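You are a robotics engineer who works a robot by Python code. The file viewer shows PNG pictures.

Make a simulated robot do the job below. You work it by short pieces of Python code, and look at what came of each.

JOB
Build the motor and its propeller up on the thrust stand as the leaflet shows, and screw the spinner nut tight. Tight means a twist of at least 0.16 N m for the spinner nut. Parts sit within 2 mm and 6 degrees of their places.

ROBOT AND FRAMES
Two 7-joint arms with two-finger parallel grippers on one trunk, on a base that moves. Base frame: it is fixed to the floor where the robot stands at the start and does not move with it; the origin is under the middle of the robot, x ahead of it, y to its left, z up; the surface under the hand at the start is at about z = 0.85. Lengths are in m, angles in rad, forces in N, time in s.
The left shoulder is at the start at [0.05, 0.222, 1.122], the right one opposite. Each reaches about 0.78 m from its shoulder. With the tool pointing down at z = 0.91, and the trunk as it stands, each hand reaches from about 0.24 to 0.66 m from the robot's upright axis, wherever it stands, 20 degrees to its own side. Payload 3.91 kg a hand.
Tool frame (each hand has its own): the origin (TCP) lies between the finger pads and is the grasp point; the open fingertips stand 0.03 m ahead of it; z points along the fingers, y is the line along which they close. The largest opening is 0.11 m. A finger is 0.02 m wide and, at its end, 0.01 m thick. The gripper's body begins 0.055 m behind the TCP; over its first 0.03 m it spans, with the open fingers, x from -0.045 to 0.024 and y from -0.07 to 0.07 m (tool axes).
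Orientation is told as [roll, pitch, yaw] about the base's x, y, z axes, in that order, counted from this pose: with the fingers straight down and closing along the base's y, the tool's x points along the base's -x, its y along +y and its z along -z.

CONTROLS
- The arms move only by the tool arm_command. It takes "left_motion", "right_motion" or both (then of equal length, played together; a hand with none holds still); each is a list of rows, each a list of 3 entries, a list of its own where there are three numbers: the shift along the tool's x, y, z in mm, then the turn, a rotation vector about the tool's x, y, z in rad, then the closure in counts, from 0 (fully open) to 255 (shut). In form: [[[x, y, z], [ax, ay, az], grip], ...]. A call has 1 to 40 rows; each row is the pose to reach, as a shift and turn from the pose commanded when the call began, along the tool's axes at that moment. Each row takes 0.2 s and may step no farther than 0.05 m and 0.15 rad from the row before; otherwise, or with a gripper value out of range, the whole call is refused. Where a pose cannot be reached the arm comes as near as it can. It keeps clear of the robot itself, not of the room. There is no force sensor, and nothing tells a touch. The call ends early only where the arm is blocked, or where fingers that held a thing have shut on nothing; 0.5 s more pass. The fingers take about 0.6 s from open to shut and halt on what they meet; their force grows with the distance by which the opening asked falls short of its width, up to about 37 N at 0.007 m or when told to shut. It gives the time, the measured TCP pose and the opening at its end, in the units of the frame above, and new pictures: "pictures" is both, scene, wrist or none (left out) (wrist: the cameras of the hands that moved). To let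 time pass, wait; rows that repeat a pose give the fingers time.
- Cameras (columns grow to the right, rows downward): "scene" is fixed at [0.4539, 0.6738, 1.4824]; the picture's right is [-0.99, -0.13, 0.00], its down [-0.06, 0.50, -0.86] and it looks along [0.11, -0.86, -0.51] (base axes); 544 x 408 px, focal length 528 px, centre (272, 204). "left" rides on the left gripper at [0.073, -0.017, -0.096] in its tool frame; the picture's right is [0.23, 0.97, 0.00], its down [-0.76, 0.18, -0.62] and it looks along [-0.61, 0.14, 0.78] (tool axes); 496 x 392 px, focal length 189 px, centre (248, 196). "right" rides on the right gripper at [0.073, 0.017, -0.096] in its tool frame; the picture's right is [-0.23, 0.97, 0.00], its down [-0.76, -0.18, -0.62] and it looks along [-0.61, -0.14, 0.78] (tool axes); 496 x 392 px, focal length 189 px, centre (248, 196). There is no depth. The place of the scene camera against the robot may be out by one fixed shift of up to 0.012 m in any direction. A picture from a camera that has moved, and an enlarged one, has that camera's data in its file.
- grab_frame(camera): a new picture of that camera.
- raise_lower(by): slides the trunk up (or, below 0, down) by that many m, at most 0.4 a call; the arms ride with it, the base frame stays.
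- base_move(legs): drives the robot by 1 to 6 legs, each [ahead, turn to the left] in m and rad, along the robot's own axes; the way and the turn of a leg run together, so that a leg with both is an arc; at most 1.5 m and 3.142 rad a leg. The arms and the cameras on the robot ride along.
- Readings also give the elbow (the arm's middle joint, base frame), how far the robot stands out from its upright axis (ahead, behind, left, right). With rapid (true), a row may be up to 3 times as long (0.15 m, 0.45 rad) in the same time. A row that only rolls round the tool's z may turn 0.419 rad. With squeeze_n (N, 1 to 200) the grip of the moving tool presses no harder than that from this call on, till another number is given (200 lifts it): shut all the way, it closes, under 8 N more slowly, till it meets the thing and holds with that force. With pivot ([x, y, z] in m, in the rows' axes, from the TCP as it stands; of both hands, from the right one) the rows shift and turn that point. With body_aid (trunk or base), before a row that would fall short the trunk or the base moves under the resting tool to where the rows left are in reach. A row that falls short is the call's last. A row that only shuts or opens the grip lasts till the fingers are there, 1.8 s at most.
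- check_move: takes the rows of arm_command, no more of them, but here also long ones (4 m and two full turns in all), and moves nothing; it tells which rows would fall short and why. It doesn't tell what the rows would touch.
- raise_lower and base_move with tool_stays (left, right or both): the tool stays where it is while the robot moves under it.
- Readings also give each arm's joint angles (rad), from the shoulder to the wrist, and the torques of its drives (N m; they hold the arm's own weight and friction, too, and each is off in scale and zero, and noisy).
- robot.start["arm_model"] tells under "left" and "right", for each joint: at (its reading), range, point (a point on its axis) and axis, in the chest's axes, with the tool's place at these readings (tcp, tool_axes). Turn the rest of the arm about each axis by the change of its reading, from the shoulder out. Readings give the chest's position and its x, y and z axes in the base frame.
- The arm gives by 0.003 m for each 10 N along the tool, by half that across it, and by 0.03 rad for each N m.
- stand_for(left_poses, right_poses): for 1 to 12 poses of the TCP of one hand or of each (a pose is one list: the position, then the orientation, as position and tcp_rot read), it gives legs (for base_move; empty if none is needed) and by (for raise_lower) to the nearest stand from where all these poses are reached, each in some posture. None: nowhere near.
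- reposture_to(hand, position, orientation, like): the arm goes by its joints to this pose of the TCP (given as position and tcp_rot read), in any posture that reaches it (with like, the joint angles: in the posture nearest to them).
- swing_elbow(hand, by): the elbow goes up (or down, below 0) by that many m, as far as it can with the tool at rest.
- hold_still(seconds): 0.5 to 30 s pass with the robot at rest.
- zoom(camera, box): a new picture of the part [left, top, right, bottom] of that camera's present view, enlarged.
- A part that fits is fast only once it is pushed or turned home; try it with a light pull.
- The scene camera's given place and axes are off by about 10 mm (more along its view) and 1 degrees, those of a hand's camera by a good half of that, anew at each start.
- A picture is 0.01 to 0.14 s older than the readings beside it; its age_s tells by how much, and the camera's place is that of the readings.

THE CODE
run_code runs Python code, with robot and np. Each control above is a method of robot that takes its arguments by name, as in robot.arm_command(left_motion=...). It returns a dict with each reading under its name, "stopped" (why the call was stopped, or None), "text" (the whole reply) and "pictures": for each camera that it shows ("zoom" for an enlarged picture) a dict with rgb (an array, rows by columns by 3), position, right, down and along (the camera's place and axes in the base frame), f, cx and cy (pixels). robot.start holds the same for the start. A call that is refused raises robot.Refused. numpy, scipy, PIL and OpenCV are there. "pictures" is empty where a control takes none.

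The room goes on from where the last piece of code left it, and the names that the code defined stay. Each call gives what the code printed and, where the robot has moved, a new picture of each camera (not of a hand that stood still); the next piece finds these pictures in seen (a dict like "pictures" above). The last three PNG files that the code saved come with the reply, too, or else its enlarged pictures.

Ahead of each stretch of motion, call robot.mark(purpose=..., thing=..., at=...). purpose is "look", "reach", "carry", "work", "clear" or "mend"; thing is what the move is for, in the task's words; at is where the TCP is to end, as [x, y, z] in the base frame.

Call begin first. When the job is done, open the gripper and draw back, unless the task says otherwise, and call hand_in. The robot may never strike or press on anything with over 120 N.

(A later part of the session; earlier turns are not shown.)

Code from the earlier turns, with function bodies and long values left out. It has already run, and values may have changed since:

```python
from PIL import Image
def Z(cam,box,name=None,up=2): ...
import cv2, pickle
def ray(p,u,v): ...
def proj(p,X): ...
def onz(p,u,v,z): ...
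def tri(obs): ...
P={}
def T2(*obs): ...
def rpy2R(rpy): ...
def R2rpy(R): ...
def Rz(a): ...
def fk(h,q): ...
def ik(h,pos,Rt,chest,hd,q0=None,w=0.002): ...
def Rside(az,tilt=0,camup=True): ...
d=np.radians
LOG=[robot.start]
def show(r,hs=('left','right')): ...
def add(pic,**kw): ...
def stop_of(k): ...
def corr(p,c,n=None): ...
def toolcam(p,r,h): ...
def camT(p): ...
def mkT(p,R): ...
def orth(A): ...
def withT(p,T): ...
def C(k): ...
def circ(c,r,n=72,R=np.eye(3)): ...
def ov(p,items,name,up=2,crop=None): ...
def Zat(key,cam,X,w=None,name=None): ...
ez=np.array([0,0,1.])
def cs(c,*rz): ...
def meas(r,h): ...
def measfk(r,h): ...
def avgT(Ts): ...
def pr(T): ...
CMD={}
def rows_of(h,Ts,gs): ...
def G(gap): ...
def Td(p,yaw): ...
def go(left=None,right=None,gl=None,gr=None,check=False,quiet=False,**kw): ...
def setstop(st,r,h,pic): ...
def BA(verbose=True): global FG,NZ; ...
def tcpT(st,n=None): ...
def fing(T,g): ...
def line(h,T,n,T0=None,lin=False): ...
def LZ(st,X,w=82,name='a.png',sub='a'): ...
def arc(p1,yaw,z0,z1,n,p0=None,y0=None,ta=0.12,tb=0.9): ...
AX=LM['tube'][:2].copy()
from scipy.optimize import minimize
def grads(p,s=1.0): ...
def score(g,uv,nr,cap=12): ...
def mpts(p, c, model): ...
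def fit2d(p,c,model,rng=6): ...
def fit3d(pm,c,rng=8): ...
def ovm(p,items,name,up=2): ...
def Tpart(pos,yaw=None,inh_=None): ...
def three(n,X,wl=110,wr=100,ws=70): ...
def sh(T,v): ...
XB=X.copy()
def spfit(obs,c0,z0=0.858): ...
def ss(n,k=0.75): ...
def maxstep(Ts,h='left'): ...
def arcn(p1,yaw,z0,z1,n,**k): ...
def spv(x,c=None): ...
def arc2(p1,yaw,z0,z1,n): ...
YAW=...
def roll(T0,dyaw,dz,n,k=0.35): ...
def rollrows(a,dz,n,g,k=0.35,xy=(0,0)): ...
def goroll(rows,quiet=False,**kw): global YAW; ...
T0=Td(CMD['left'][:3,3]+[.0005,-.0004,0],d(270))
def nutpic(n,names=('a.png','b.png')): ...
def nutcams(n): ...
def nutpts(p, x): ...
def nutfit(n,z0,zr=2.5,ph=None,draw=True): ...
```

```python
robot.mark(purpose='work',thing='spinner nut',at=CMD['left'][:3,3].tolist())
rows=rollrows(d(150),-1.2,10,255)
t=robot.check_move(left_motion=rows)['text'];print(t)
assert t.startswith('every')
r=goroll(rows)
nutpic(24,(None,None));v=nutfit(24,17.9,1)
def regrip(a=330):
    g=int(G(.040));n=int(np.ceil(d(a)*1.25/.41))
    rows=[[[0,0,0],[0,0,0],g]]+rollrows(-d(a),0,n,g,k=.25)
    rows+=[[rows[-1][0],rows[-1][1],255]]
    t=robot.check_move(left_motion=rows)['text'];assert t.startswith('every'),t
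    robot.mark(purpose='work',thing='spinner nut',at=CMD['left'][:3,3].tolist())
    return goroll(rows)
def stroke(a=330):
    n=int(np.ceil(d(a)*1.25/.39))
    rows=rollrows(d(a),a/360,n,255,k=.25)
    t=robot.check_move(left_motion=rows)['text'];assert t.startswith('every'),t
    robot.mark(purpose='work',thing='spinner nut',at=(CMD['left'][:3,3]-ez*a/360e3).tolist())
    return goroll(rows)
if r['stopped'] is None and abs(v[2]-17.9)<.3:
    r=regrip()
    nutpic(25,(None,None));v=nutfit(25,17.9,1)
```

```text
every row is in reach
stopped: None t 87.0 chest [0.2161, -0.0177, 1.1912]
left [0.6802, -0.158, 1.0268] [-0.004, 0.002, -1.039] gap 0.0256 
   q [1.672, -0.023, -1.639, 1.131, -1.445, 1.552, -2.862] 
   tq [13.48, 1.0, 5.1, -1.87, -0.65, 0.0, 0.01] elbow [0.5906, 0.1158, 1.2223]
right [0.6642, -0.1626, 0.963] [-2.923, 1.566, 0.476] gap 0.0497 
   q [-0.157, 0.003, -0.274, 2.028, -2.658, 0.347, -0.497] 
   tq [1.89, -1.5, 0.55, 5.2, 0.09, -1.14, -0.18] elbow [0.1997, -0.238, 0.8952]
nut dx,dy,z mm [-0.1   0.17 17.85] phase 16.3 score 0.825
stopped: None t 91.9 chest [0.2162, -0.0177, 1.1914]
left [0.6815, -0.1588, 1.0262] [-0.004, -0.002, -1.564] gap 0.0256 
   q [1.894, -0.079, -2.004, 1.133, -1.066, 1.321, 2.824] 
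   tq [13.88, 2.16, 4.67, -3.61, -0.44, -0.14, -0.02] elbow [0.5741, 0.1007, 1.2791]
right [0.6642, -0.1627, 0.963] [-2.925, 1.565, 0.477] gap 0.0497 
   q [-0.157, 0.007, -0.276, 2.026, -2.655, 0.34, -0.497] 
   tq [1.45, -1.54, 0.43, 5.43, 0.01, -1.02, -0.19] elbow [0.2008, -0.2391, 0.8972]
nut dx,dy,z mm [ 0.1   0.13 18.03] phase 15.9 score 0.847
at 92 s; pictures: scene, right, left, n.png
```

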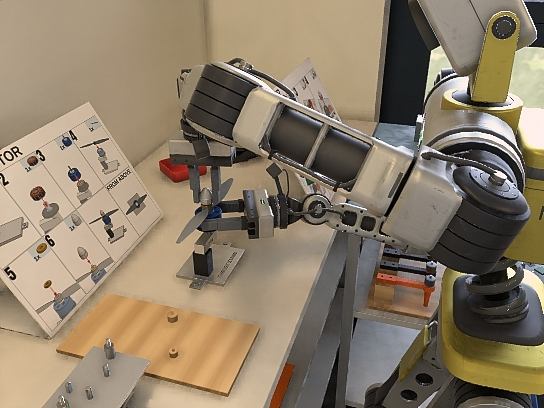

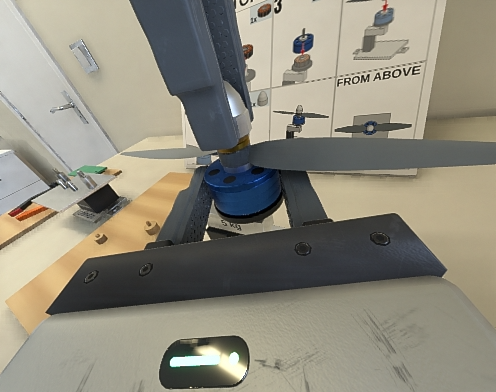

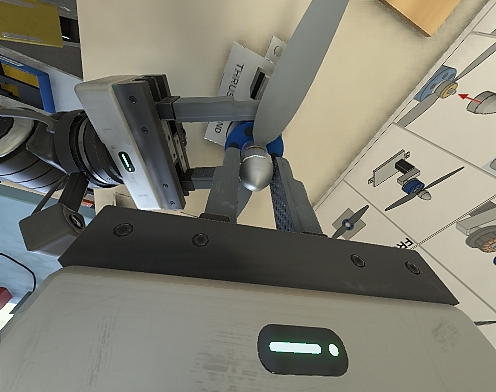

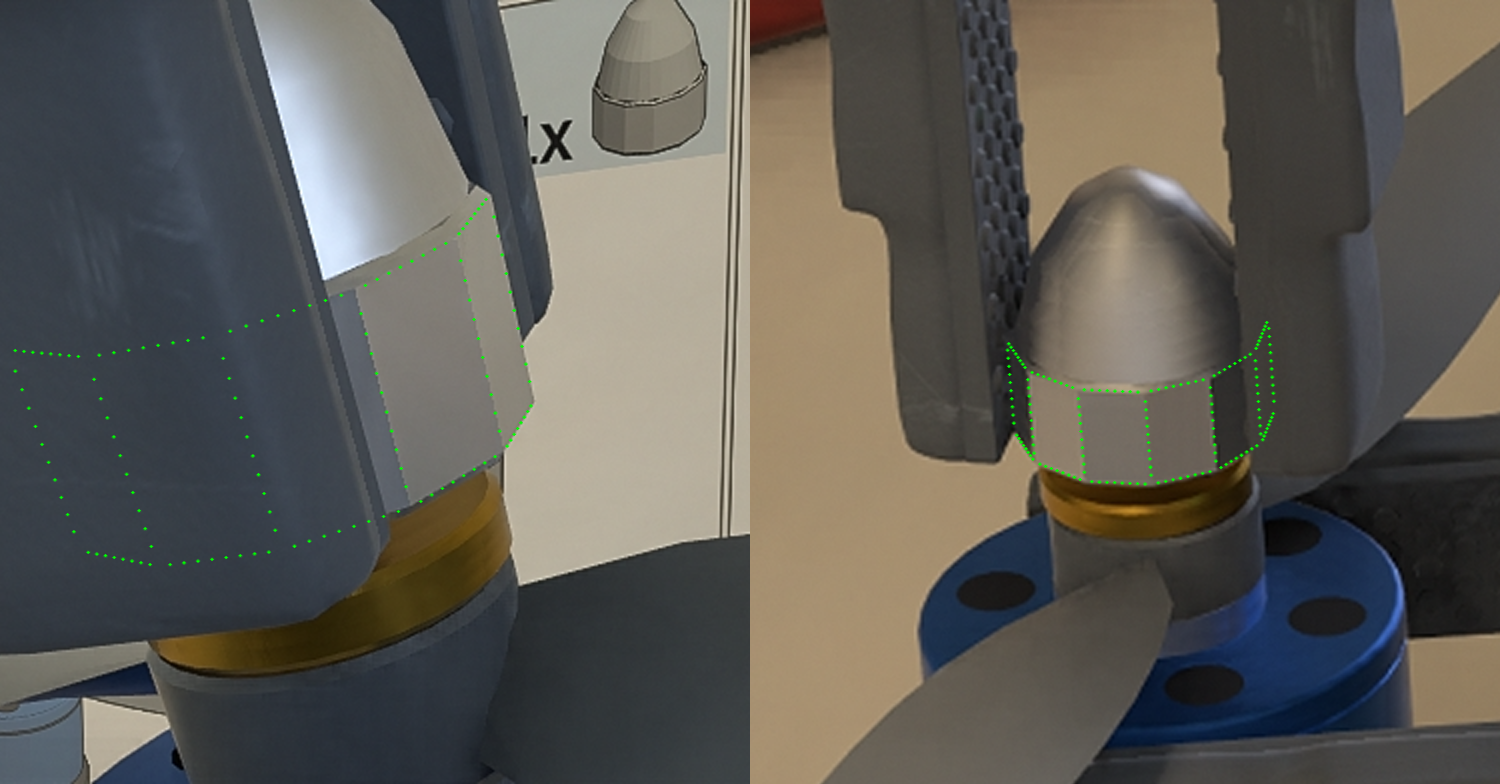

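```python
def addshift(rows,v,i0=0,m=4):
    t=CMD['left'][:3,:3].T@np.array(v,float)
    return [[(np.array(a)+t*np.clip((i-i0+1)/m,0,1)).tolist(),b,g] for i,(a,b,g) in enumerate(rows)]
def regrip(a=330,v=(0,0,0),**kw):
    g=int(G(.040));n=int(np.ceil(d(a)*1.25/.41))
    rows=[[[0,0,0],[0,0,0],g]]+rollrows(-d(a),0,n,g,k=.25)
    rows+=[[rows[-1][0],rows[-1][1],255]];rows=addshift(rows,v,1)
    t=robot.check_move(left_motion=rows)['text'];assert t.startswith('every'),t
    robot.mark(purpose='work',thing='spinner nut',at=CMD['left'][:3,3].tolist())
    return goroll(rows,**kw)
def stroke(a=330,v=(0,0,0),rate=.39,**kw):
    n=int(np.ceil(d(a)*1.25/rate))
    rows=addshift(rollrows(d(a),a/360,n,255,k=.25),v)
    t=robot.check_move(left_motion=rows)['text'];assert t.startswith('every'),t
    robot.mark(purpose='work',thing='spinner nut',at=(CMD['left'][:3,3]-ez*a/360e3).tolist())
    return goroll(rows,**kw)
r=stroke(330,(-.7,.3,0))
nutpic(26,(None,None));v=nutfit(26,17.0,1)
if r['stopped'] is None and abs(v[2]-17.0)<.35:
    r=regrip(330,(0,0,.7))
    nutpic(27,(None,None));v=nutfit(27,17.0,1)
    if r['stopped'] is None and .025<r['left_finger_gap']<.027 and np.hypot(*(np.array(r['left_position'][:2])-AX))<.002:
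        r=stroke()
        nutpic(28,(None,None));v=nutfit(28,16.1,1)
```

```text
stopped: None t 96.1 chest [0.2164, -0.0178, 1.1915]
left [0.6804, -0.1589, 1.0265] [0.0, -0.002, -1.047] gap 0.0255 
   q [1.663, -0.019, -1.632, 1.138, -1.461, 1.552, -2.862] 
   tq [13.77, -0.23, 5.76, -0.86, -0.02, 0.07, 0.07] elbow [0.5888, 0.117, 1.2183]
right [0.6641, -0.1626, 0.9629] [3.115, 1.563, 0.232] gap 0.0497 
   q [-0.157, 0.009, -0.278, 2.026, -2.655, 0.335, -0.499] 
   tq [2.0, -1.42, 0.6, 5.1, 0.11, -1.0, -0.1] elbow [0.2008, -0.2391, 0.8972]
nut dx,dy,z mm [-0.04  0.17 16.88] phase 16.2 score 0.821
stopped: None t 101.1 chest [0.2164, -0.0177, 1.1913]
left [0.6803, -0.1585, 1.027] [0.003, -0.002, -1.57] gap 0.0256 
   q [1.901, -0.077, -2.011, 1.143, -1.063, 1.311, 2.824] 
   tq [14.25, 1.52, 5.11, -2.8, -0.03, -0.07, 0.04] elbow [0.5778, 0.1049, 1.277]
right [0.6641, -0.1626, 0.9629] [-3.014, 1.563, 0.386] gap 0.0497 
   q [-0.157, 0.007, -0.276, 2.028, -2.655, 0.339, -0.497] 
   tq [1.94, -1.51, 0.02, 5.12, 0.11, -1.17, -0.18] elbow [0.2008, -0.2391, 0.8972]
nut dx,dy,z mm [-0.11  0.09 17.06] phase 15.7 score 0.88
stopped: None t 105.3 chest [0.2164, -0.0182, 1.1929]
left [0.6801, -0.1587, 1.026] [0.002, 0.0, -1.045] gap 0.0256 
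   q [1.663, -0.019, -1.635, 1.141, -1.461, 1.55, -2.857] 
   tq [13.87, -0.73, 5.87, -0.22, 0.25, 0.09, 0.01] elbow [0.591, 0.1183, 1.2187]
right [0.6641, -0.1627, 0.9629] [-3.068, 1.564, 0.333] gap 0.0497 
   q [-0.159, 0.009, -0.278, 2.026, -2.655, 0.335, -0.499] 
   tq [2.05, -0.97, 0.41, 4.81, 0.16, -1.11, -0.14] elbow [0.1998, -0.2376, 0.8955]
nut dx,dy,z mm [-0.16  0.13 16.05] phase 16.2 score 0.841
at 105 s; pictures: scene, right, left, n.png
```

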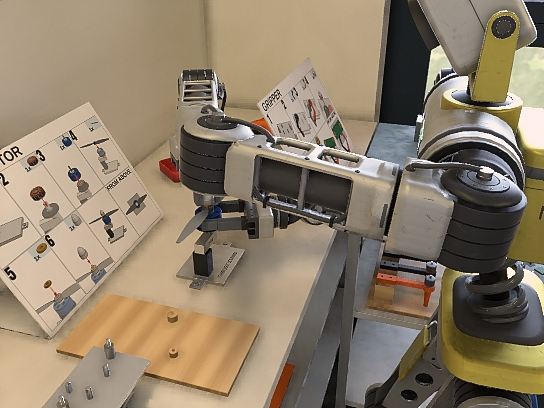

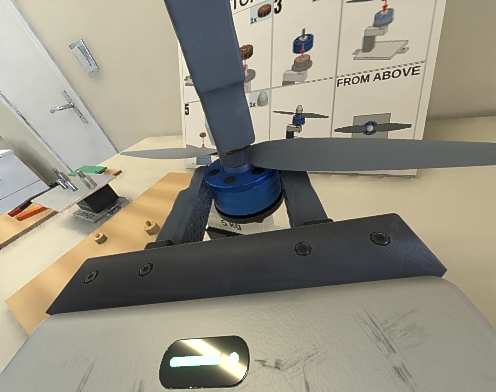

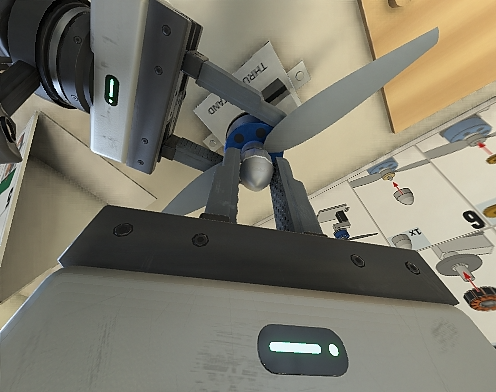

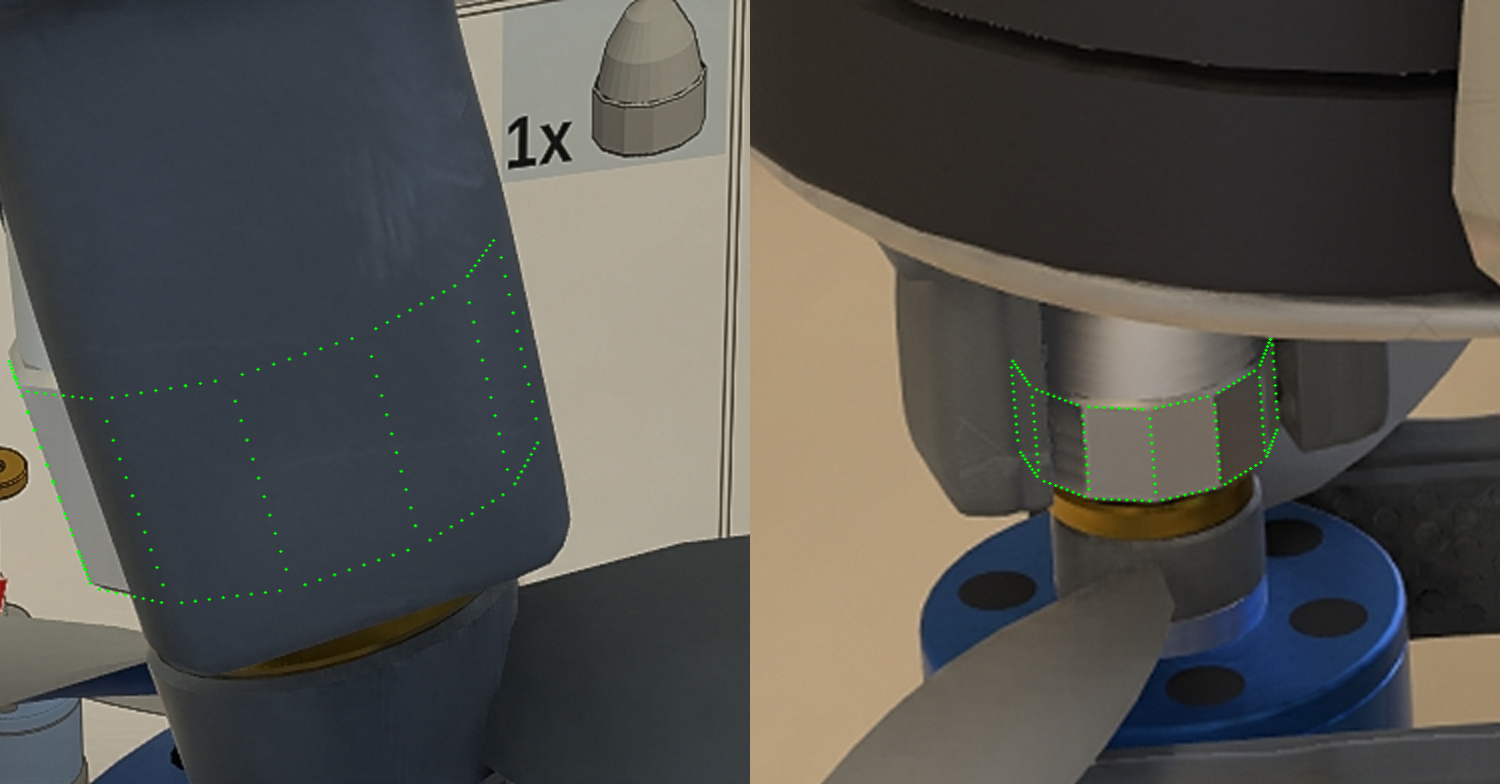

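```python
WT=[('c',10.4,0,'all'),('c',11,-.6,'near')]
XW=fit3d([(C('r20_a'),WT),(C('s20_a'),WT)],XB+ez*.014,6);print('washer top',(XW-XB)*1000)
ovm(C('r20_a'),[(XW,WT)],'a.png',3);Image.open('a.png').crop((500,500,1150,1000)).save('a.png')
if (XW-XB)[2]<.01445:
    r=regrip(330)
    nutpic(29,(None,None));v=nutfit(29,16.1,1)
    if r['stopped'] is None and .025<r['left_finger_gap']<.027 and np.hypot(*(np.array(r['left_position'][:2])-AX))<.002:
        r=stroke()
        nutpic(30,(None,None));v=nutfit(30,15.2,1)
```

```text
2d shift px [-2.58 -0.82] score 0.535
  2d shift px [-0.96  1.45] score 0.558
  tri res mm [0.11 0.11]
washer top [ 0.1631  0.5451 14.0119]
stopped: None t 110.3 chest [0.2162, -0.0181, 1.1928]
left [0.6806, -0.159, 1.0265] [-0.004, -0.003, -1.566] gap 0.0256 
   q [1.892, -0.079, -2.004, 1.134, -1.07, 1.318, 2.822] 
   tq [14.63, 1.34, 4.75, -2.94, -0.16, -0.1, 0.08] elbow [0.5741, 0.1049, 1.2806]
right [0.6641, -0.1626, 0.963] [-2.876, 1.566, 0.527] gap 0.0497 
   q [-0.157, 0.007, -0.276, 2.026, -2.655, 0.339, -0.497] 
   tq [2.2, -0.52, 0.06, 4.89, 0.18, -1.14, -0.17] elbow [0.1998, -0.2376, 0.8955]
nut dx,dy,z mm [ 0.03  0.11 16.14] phase 15.6 score 0.855
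stopped: None t 114.5 chest [0.2165, -0.0182, 1.1926]
left [0.6803, -0.1589, 1.0243] [0.002, -0.003, -1.048] gap 0.0256 
   q [1.667, -0.019, -1.639, 1.141, -1.457, 1.545, -2.861] 
   tq [13.34, -0.51, 6.03, 0.4, 0.45, 0.11, -0.03] elbow [0.59, 0.1184, 1.2193]
right [0.6641, -0.1626, 0.9629] [-3.128, 1.563, 0.273] gap 0.0497 
   q [-0.159, 0.009, -0.278, 2.026, -2.653, 0.333, -0.499] 
   tq [2.27, -0.84, 0.38, 4.87, 0.05, -0.82, -0.09] elbow [0.1998, -0.2376, 0.8955]
nut dx,dy,z mm [-0.21  0.11 15.08] phase 16.3 score 0.817
at 115 s; pictures: scene, right, a.png, n.png
```

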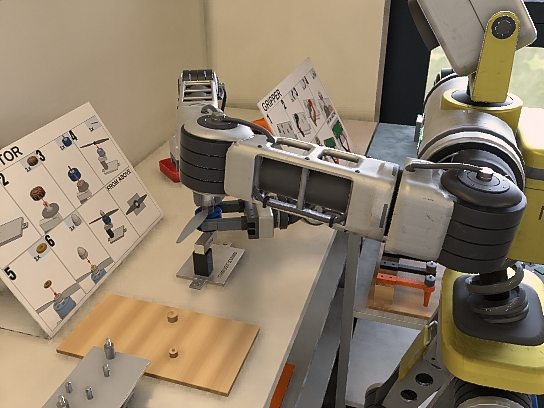

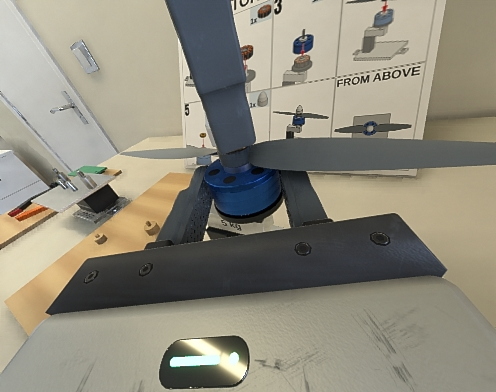

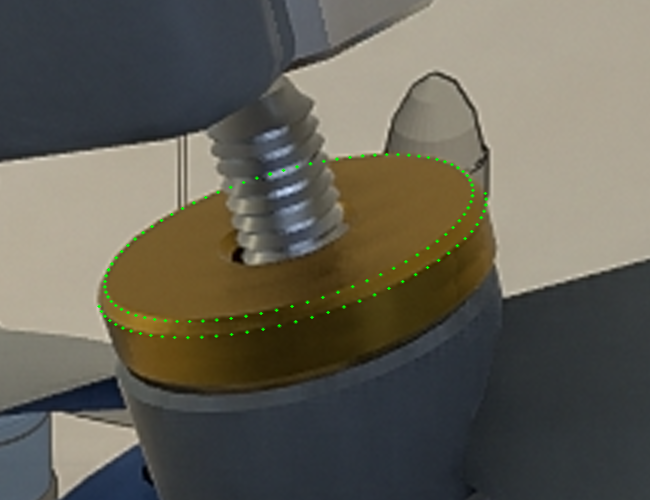

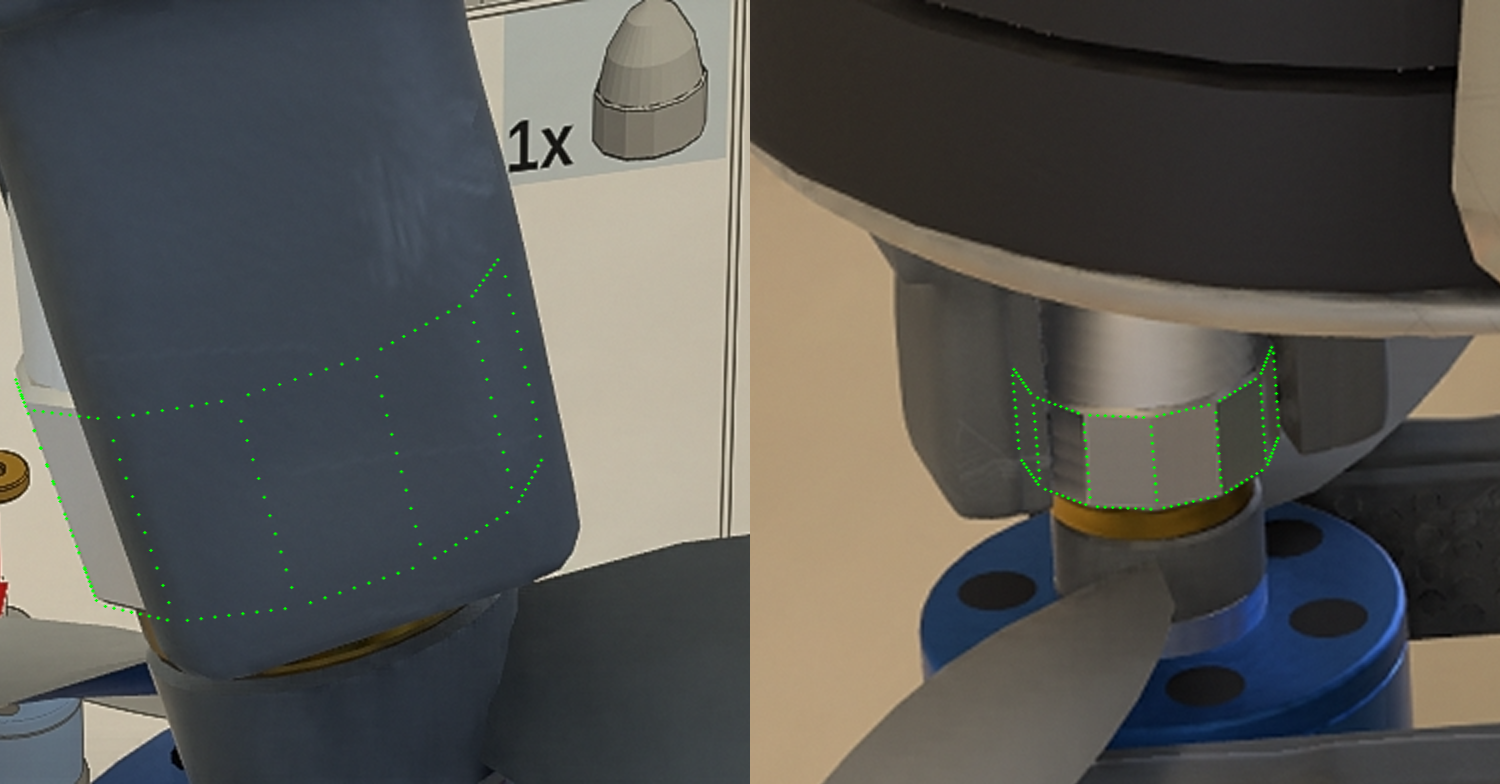

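```python
def tq(n=10):
    A=[]
    for i in range(n):
        g=robot.grab_frame(camera='left')
        if 'left_joint torques' not in g: return None
        A.append(g['left_joint torques']+g['right_joint torques'] if isinstance(g['left_joint torques'],list) else np.r_[g['left_joint torques'],g['right_joint torques']])
    A=np.array(A);print('tq mean',A.mean(0).round(2),'sd7',A[:,6].std().round(3));return A.mean(0)
print(tq(5))
r=regrip(330,squeeze_n=15)
print(tq(5))
nutpic(31,(None,None));v=nutfit(31,15.2,1)
r=stroke(105,rate=.3)
print(tq(5))
nutpic(32,(None,None));v=nutfit(32,14.9,1)
```

```text
None
stopped: None t 120.1 chest [0.2162, -0.0182, 1.1929]
left [0.6808, -0.1589, 1.0245] [-0.008, 0.001, -1.568] gap 0.0257 
   q [1.874, -0.075, -1.981, 1.127, -1.094, 1.339, 2.826] 
   tq [13.9, 1.45, 4.84, -3.11, -0.16, -0.04, 0.09] elbow [0.5811, 0.1059, 1.271]
right [0.6641, -0.1626, 0.963] [-2.903, 1.564, 0.497] gap 0.0497 
   q [-0.157, 0.007, -0.276, 2.026, -2.655, 0.339, -0.497] 
   tq [1.71, -0.73, 0.33, 5.37, 0.18, -1.01, -0.14] elbow [0.1998, -0.2376, 0.8955]
None
nut dx,dy,z mm [-0.02  0.11 15.19] phase 15.7 score 0.866
stopped: None t 122.1 chest [0.2163, -0.0183, 1.1929]
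left [0.6808, -0.1585, 1.0242] [0.004, -0.002, 2.889] gap 0.0257 
   q [1.775, -0.035, -1.815, 1.14, -1.276, 1.431, 1.045] 
   tq [13.89, 2.23, 5.07, -1.42, -0.35, 0.6, -0.15] elbow [0.5864, 0.111, 1.2475]
right [0.6641, -0.1625, 0.963] [2.676, 1.563, -0.211] gap 0.0497 
   q [-0.159, 0.002, -0.276, 2.026, -2.662, 0.337, -0.501] 
   tq [1.32, -1.41, 0.89, 5.28, 0.07, -0.96, -0.09] elbow [0.1999, -0.2371, 0.8967]
None
nut dx,dy,z mm [-0.26 -0.02 15.15] phase 0.9 score 0.823
at 122 s; pictures: scene, right, left, n.png
```

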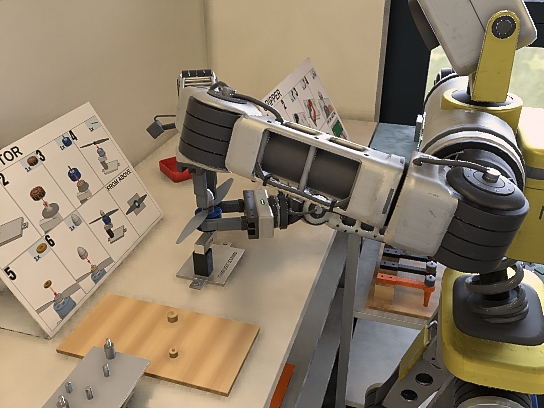

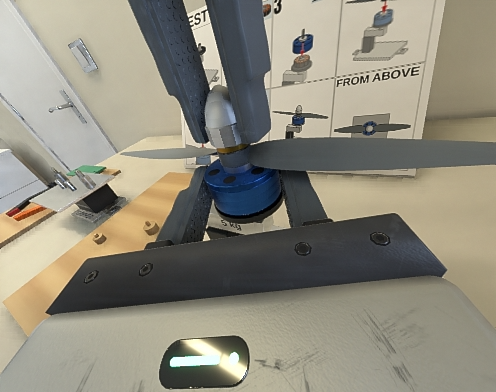

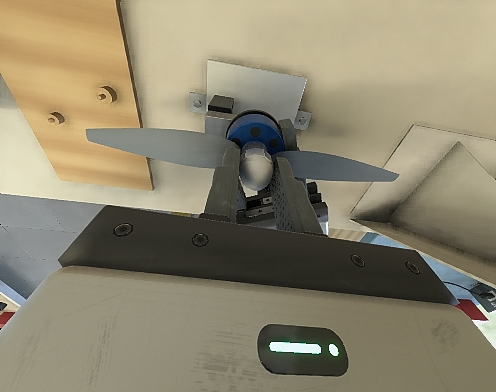

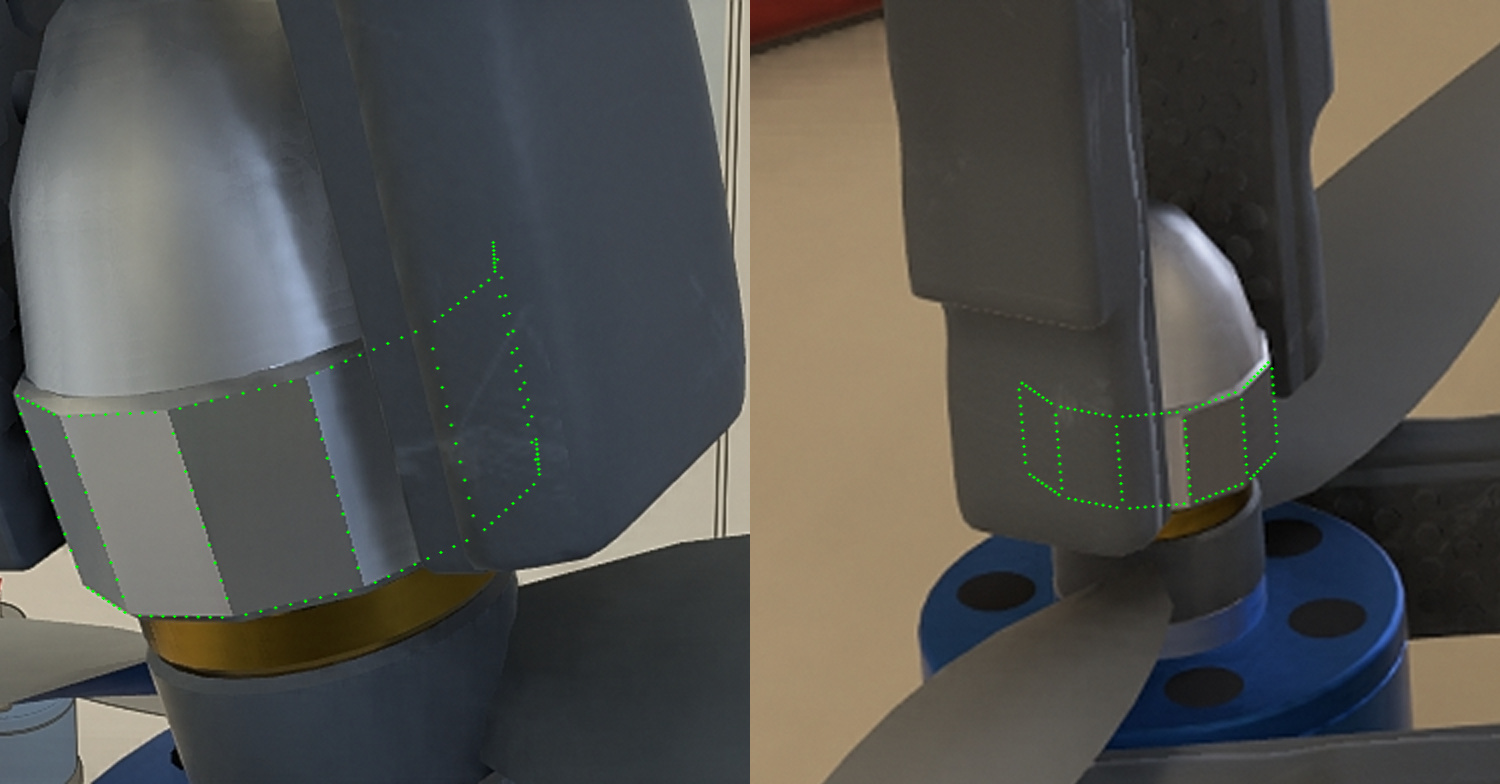

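```python
free=[l['left_joint torques'][6] for l in LOG[:28]];print('free j7',np.mean(free),np.std(free))
for i in range(2):
    g=robot.hold_still(seconds=0.5);print(g['left_joint torques'],g['left_tcp_rot'])
a=Z('right',[190,120,300,207],'a.png')
Image.fromarray(P['r20_a']['rgb']).resize((992,784)).save('b.png')
p=withT(a,camT(C('r20_a')))
print(np.degrees(YAW))
```

```text
free j7 0.056785714285714294 0.03443975811145471
[14.43, 2.0, 4.56, -1.53, -0.25, 0.65, -0.1] [0.006, -0.002, 2.887]
[14.5, 1.98, 4.88, -1.97, -0.27, 0.66, -0.13] [0.006, -0.002, 2.887]
165.0
at 123 s; pictures: scene, right, a.png, b.png
```

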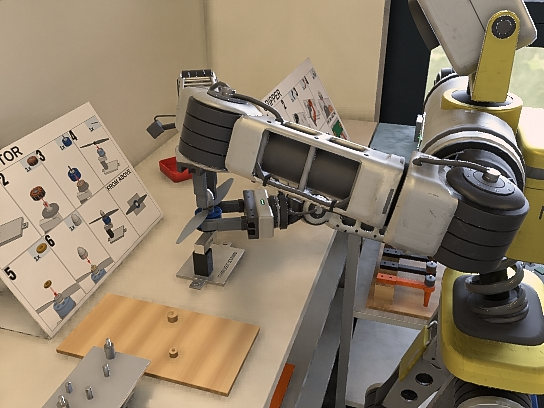

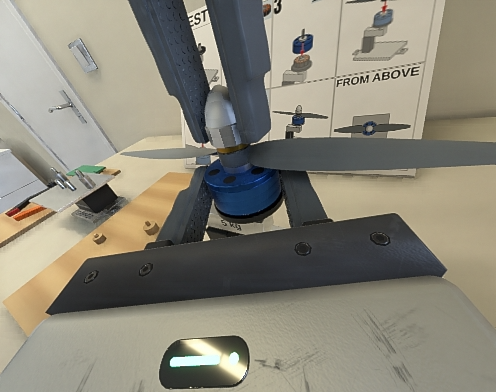

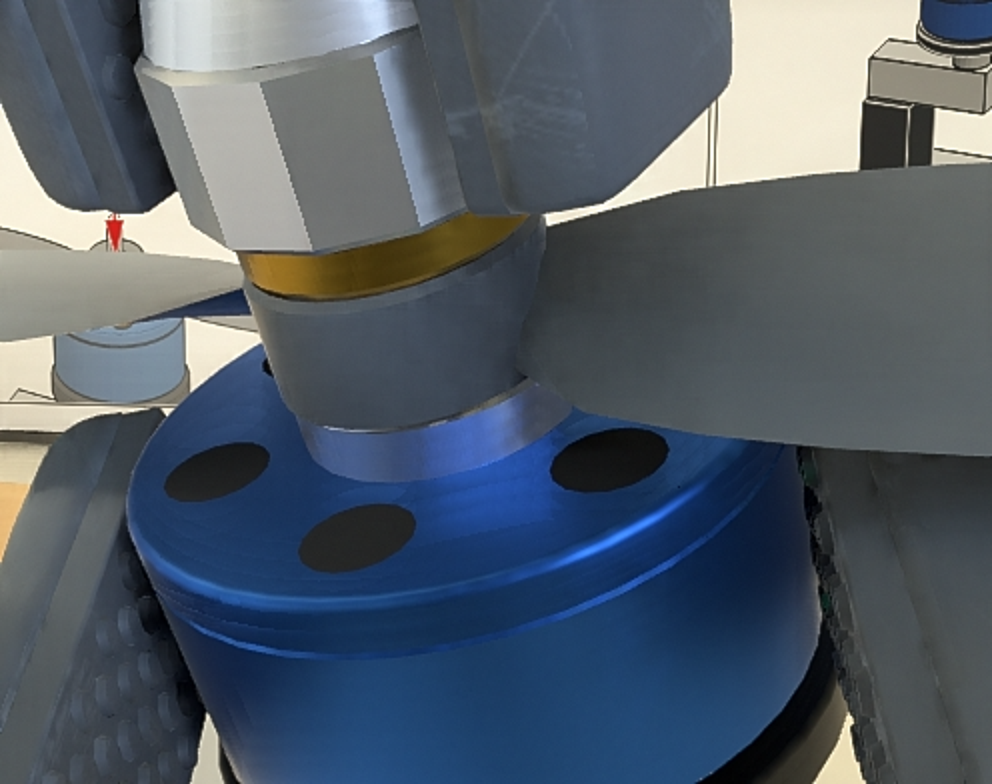

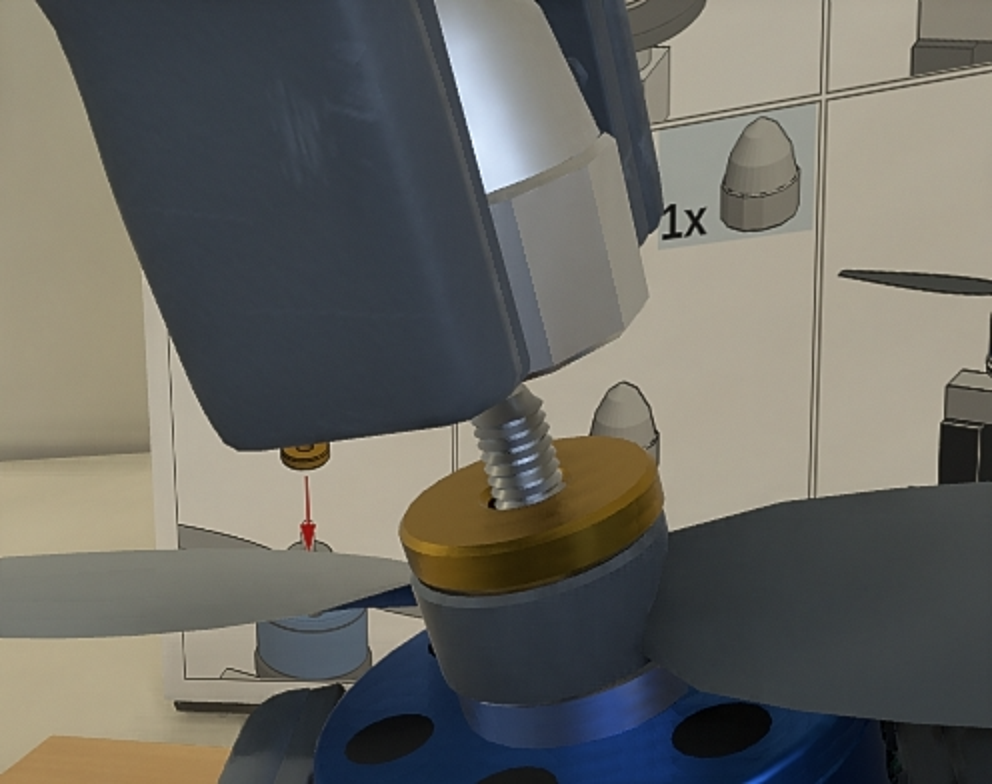

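```python
for u,v_,pp in ((357,538,p),(610,461,p),(721,723,C('r20_a')),(390,739,C('r20_a')),(217,472,p)):
    h=onz(pp,u/2,v_/2,XB[2]-.004)-XB;print('hole az',np.degrees(np.arctan2(h[1],h[0])).round(1))
for i in range(1):
    r=stroke(15,rate=.11)
    print('net twist',0.057-r['left_joint torques'][6],'yaw cmd',YAW)
nutpic(33,(None,None));v=nutfit(33,15.0,1)
a=Z('right',[190,120,300,207],'a.png')
```

```text
hole az 175.5
hole az -122.7
hole az -120.6
hole az 115.8
hole az 115.3
stopped: None t 124.0 chest [0.2162, -0.0182, 1.1929]
left [0.6808, -0.1584, 1.0242] [0.007, 0.0, 2.62] gap 0.0263 
   q [1.761, -0.031, -1.794, 1.138, -1.293, 1.443, 0.78] 
   tq [14.23, 1.46, 5.17, -2.21, -0.38, 0.58, -0.12] elbow [0.591, 0.1165, 1.2459]
right [0.6641, -0.1624, 0.963] [2.616, 1.564, -0.27] gap 0.0497 
   q [-0.161, 0.0, -0.276, 2.026, -2.663, 0.339, -0.501] 
   tq [2.0, -0.91, 0.67, 4.97, 0.27, -1.0, -0.01] elbow [0.1999, -0.2371, 0.8967]
net twist 0.177 yaw cmd 2.617993877991494
nut dx,dy,z mm [-0.02  0.21 15.07] phase 26.0 score 0.961
at 124 s; pictures: scene, left, n.png, a.png
```

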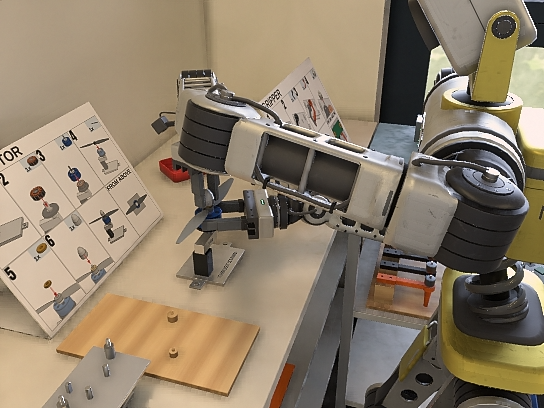

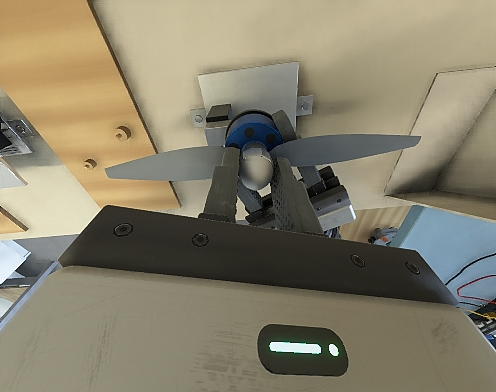

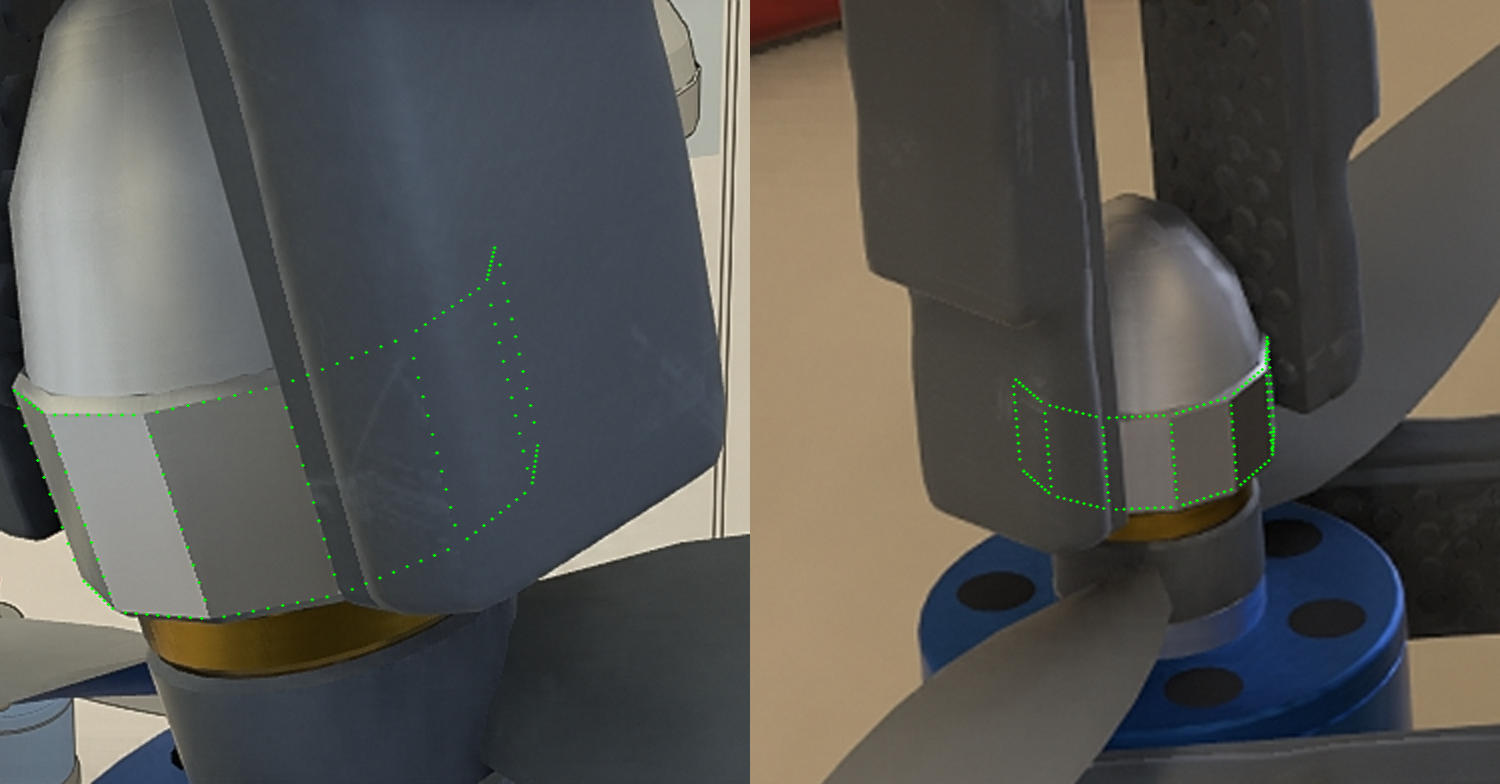

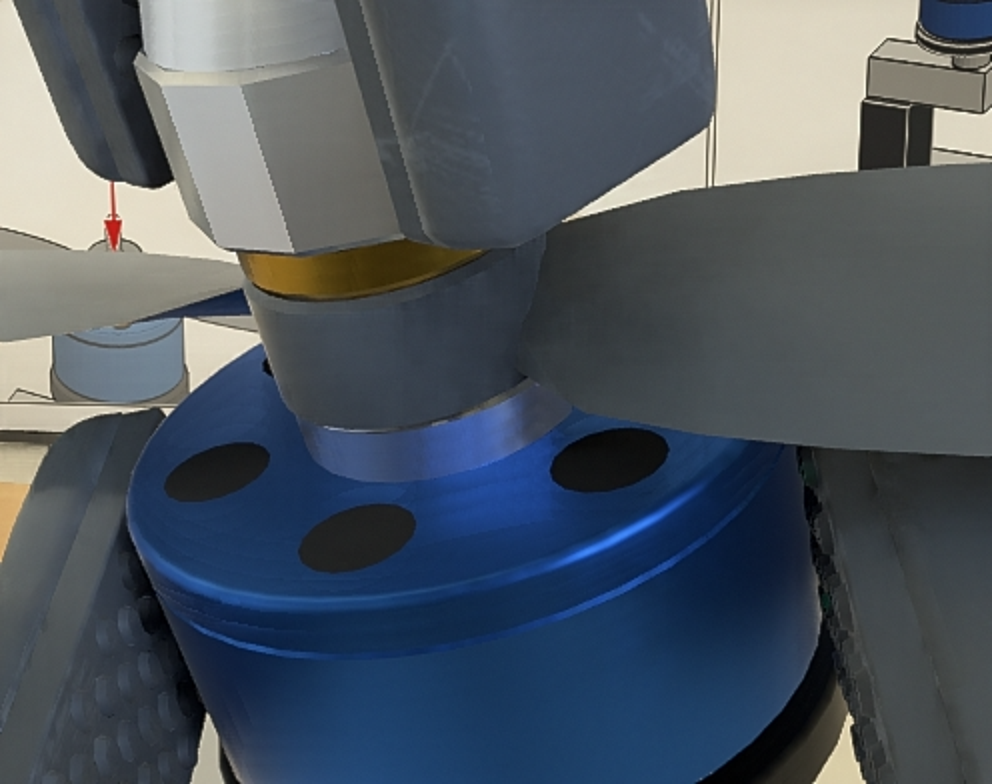

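```python
r=stroke(18,rate=.08,squeeze_n=32)
print('net twist',0.057-r['left_joint torques'][6],'yaw cmd',YAW)
nutpic(34,(None,None));v=nutfit(34,15.0,1)
a=Z('right',[190,120,300,207],'a.png')
```

```text
stopped: None t 125.2 chest [0.2162, -0.0182, 1.1929]
left [0.6799, -0.159, 1.0247] [0.005, 0.003, 2.313] gap 0.0253 
   q [1.751, -0.026, -1.775, 1.145, -1.318, 1.454, 0.482] 
   tq [14.06, 1.88, 5.3, -2.19, -0.33, 0.42, -0.03] elbow [0.5883, 0.1155, 1.2399]
right [0.6641, -0.1625, 0.963] [2.914, 1.562, 0.03] gap 0.0497 
   q [-0.159, 0.003, -0.276, 2.026, -2.658, 0.337, -0.501] 
   tq [2.0, -1.37, 0.58, 5.16, 0.01, -0.88, -0.01] elbow [0.1999, -0.2348, 0.8973]
net twist 0.087 yaw cmd 2.3038346126325147
nut dx,dy,z mm [ 0.01  0.22 14.95] phase 22.6 score 0.868
at 125 s; pictures: scene, right, left, n.png, a.png
```

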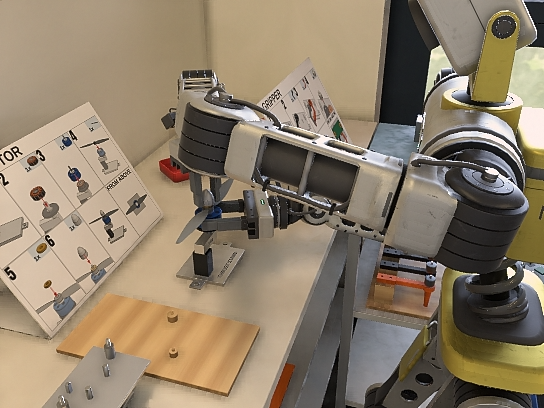

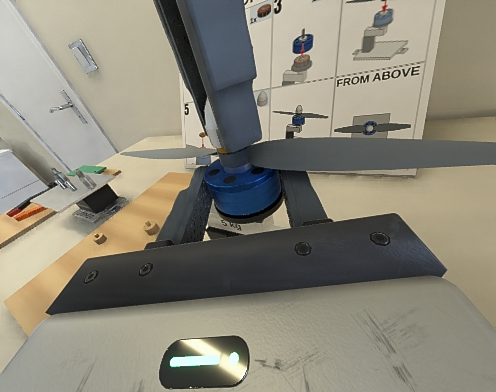

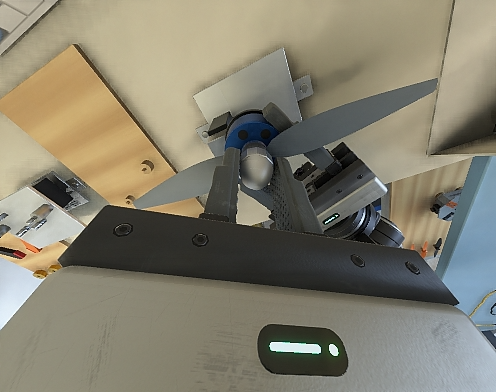

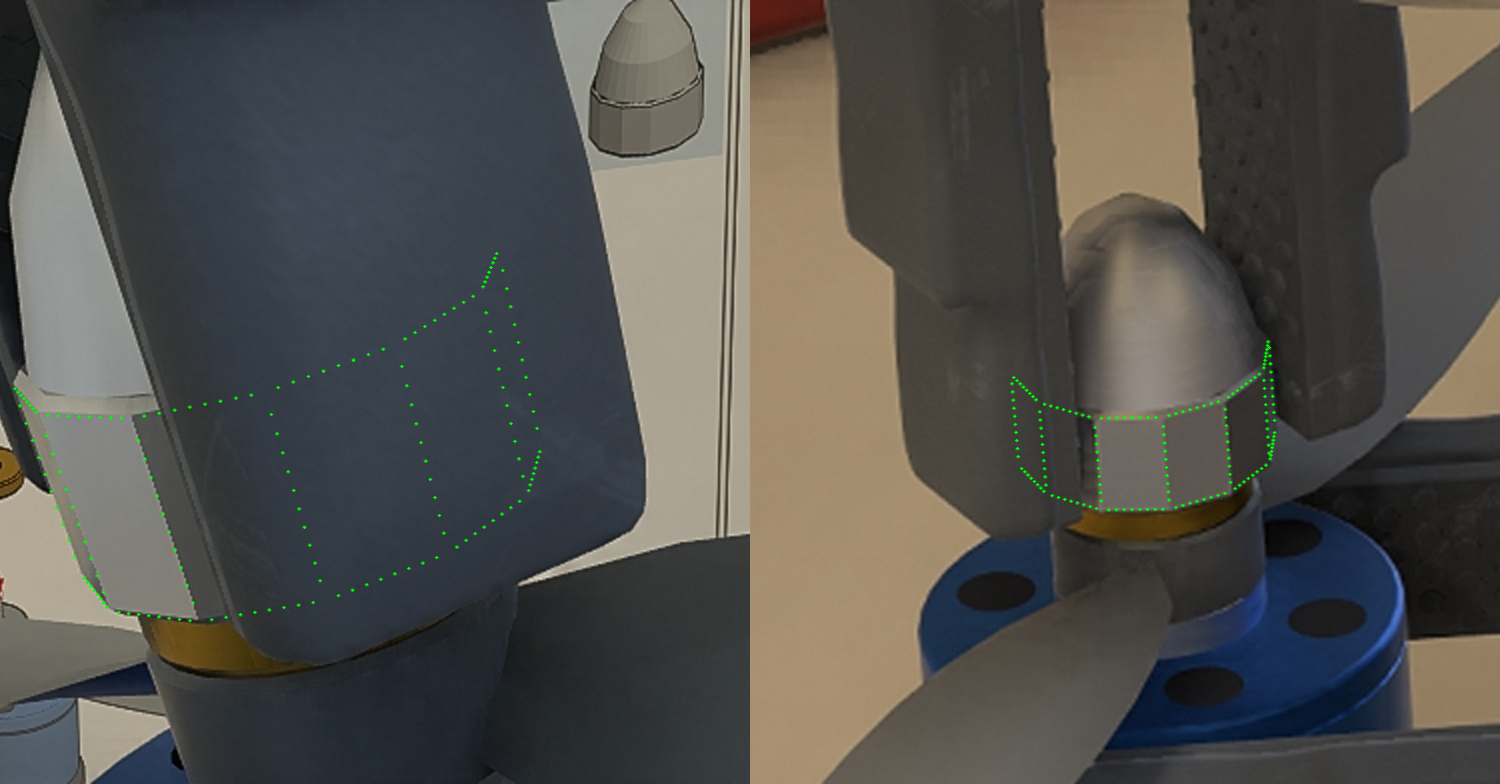

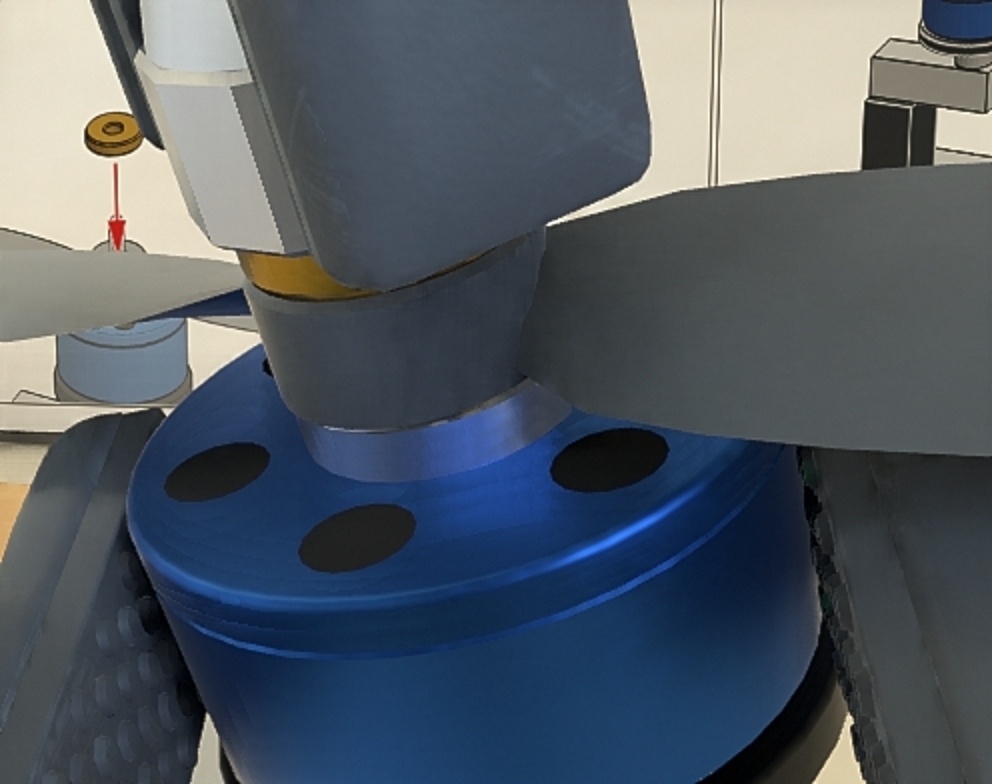

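```python
r=stroke(12,rate=.06)
print('net twist',0.057-r['left_joint torques'][6],'yaw cmd',YAW)
nutpic(35,(None,None));v=nutfit(35,15.0,1)
a=Z('right',[190,120,300,207],'a.png')
```

```text
stopped: None t 126.4 chest [0.2161, -0.018, 1.1929]
left [0.6801, -0.159, 1.0246] [0.004, -0.003, 2.106] gap 0.0255 
   q [1.74, -0.03, -1.761, 1.133, -1.328, 1.468, 0.271] 
   tq [13.01, 0.69, 5.06, -1.69, -0.37, 0.13, -0.26] elbow [0.5867, 0.1151, 1.2402]
right [0.6641, -0.1624, 0.963] [2.915, 1.565, 0.023] gap 0.0497 
   q [-0.162, -0.005, -0.274, 2.026, -2.667, 0.339, -0.501] 
   tq [1.85, -0.85, 0.52, 5.09, 0.2, -1.04, -0.15] elbow [0.1991, -0.2363, 0.8967]
net twist 0.317 yaw cmd 2.0943951023931953
nut dx,dy,z mm [-0.08  0.22 14.81] phase 16.9 score 0.806
at 126 s; pictures: scene, left, n.png, a.png
```

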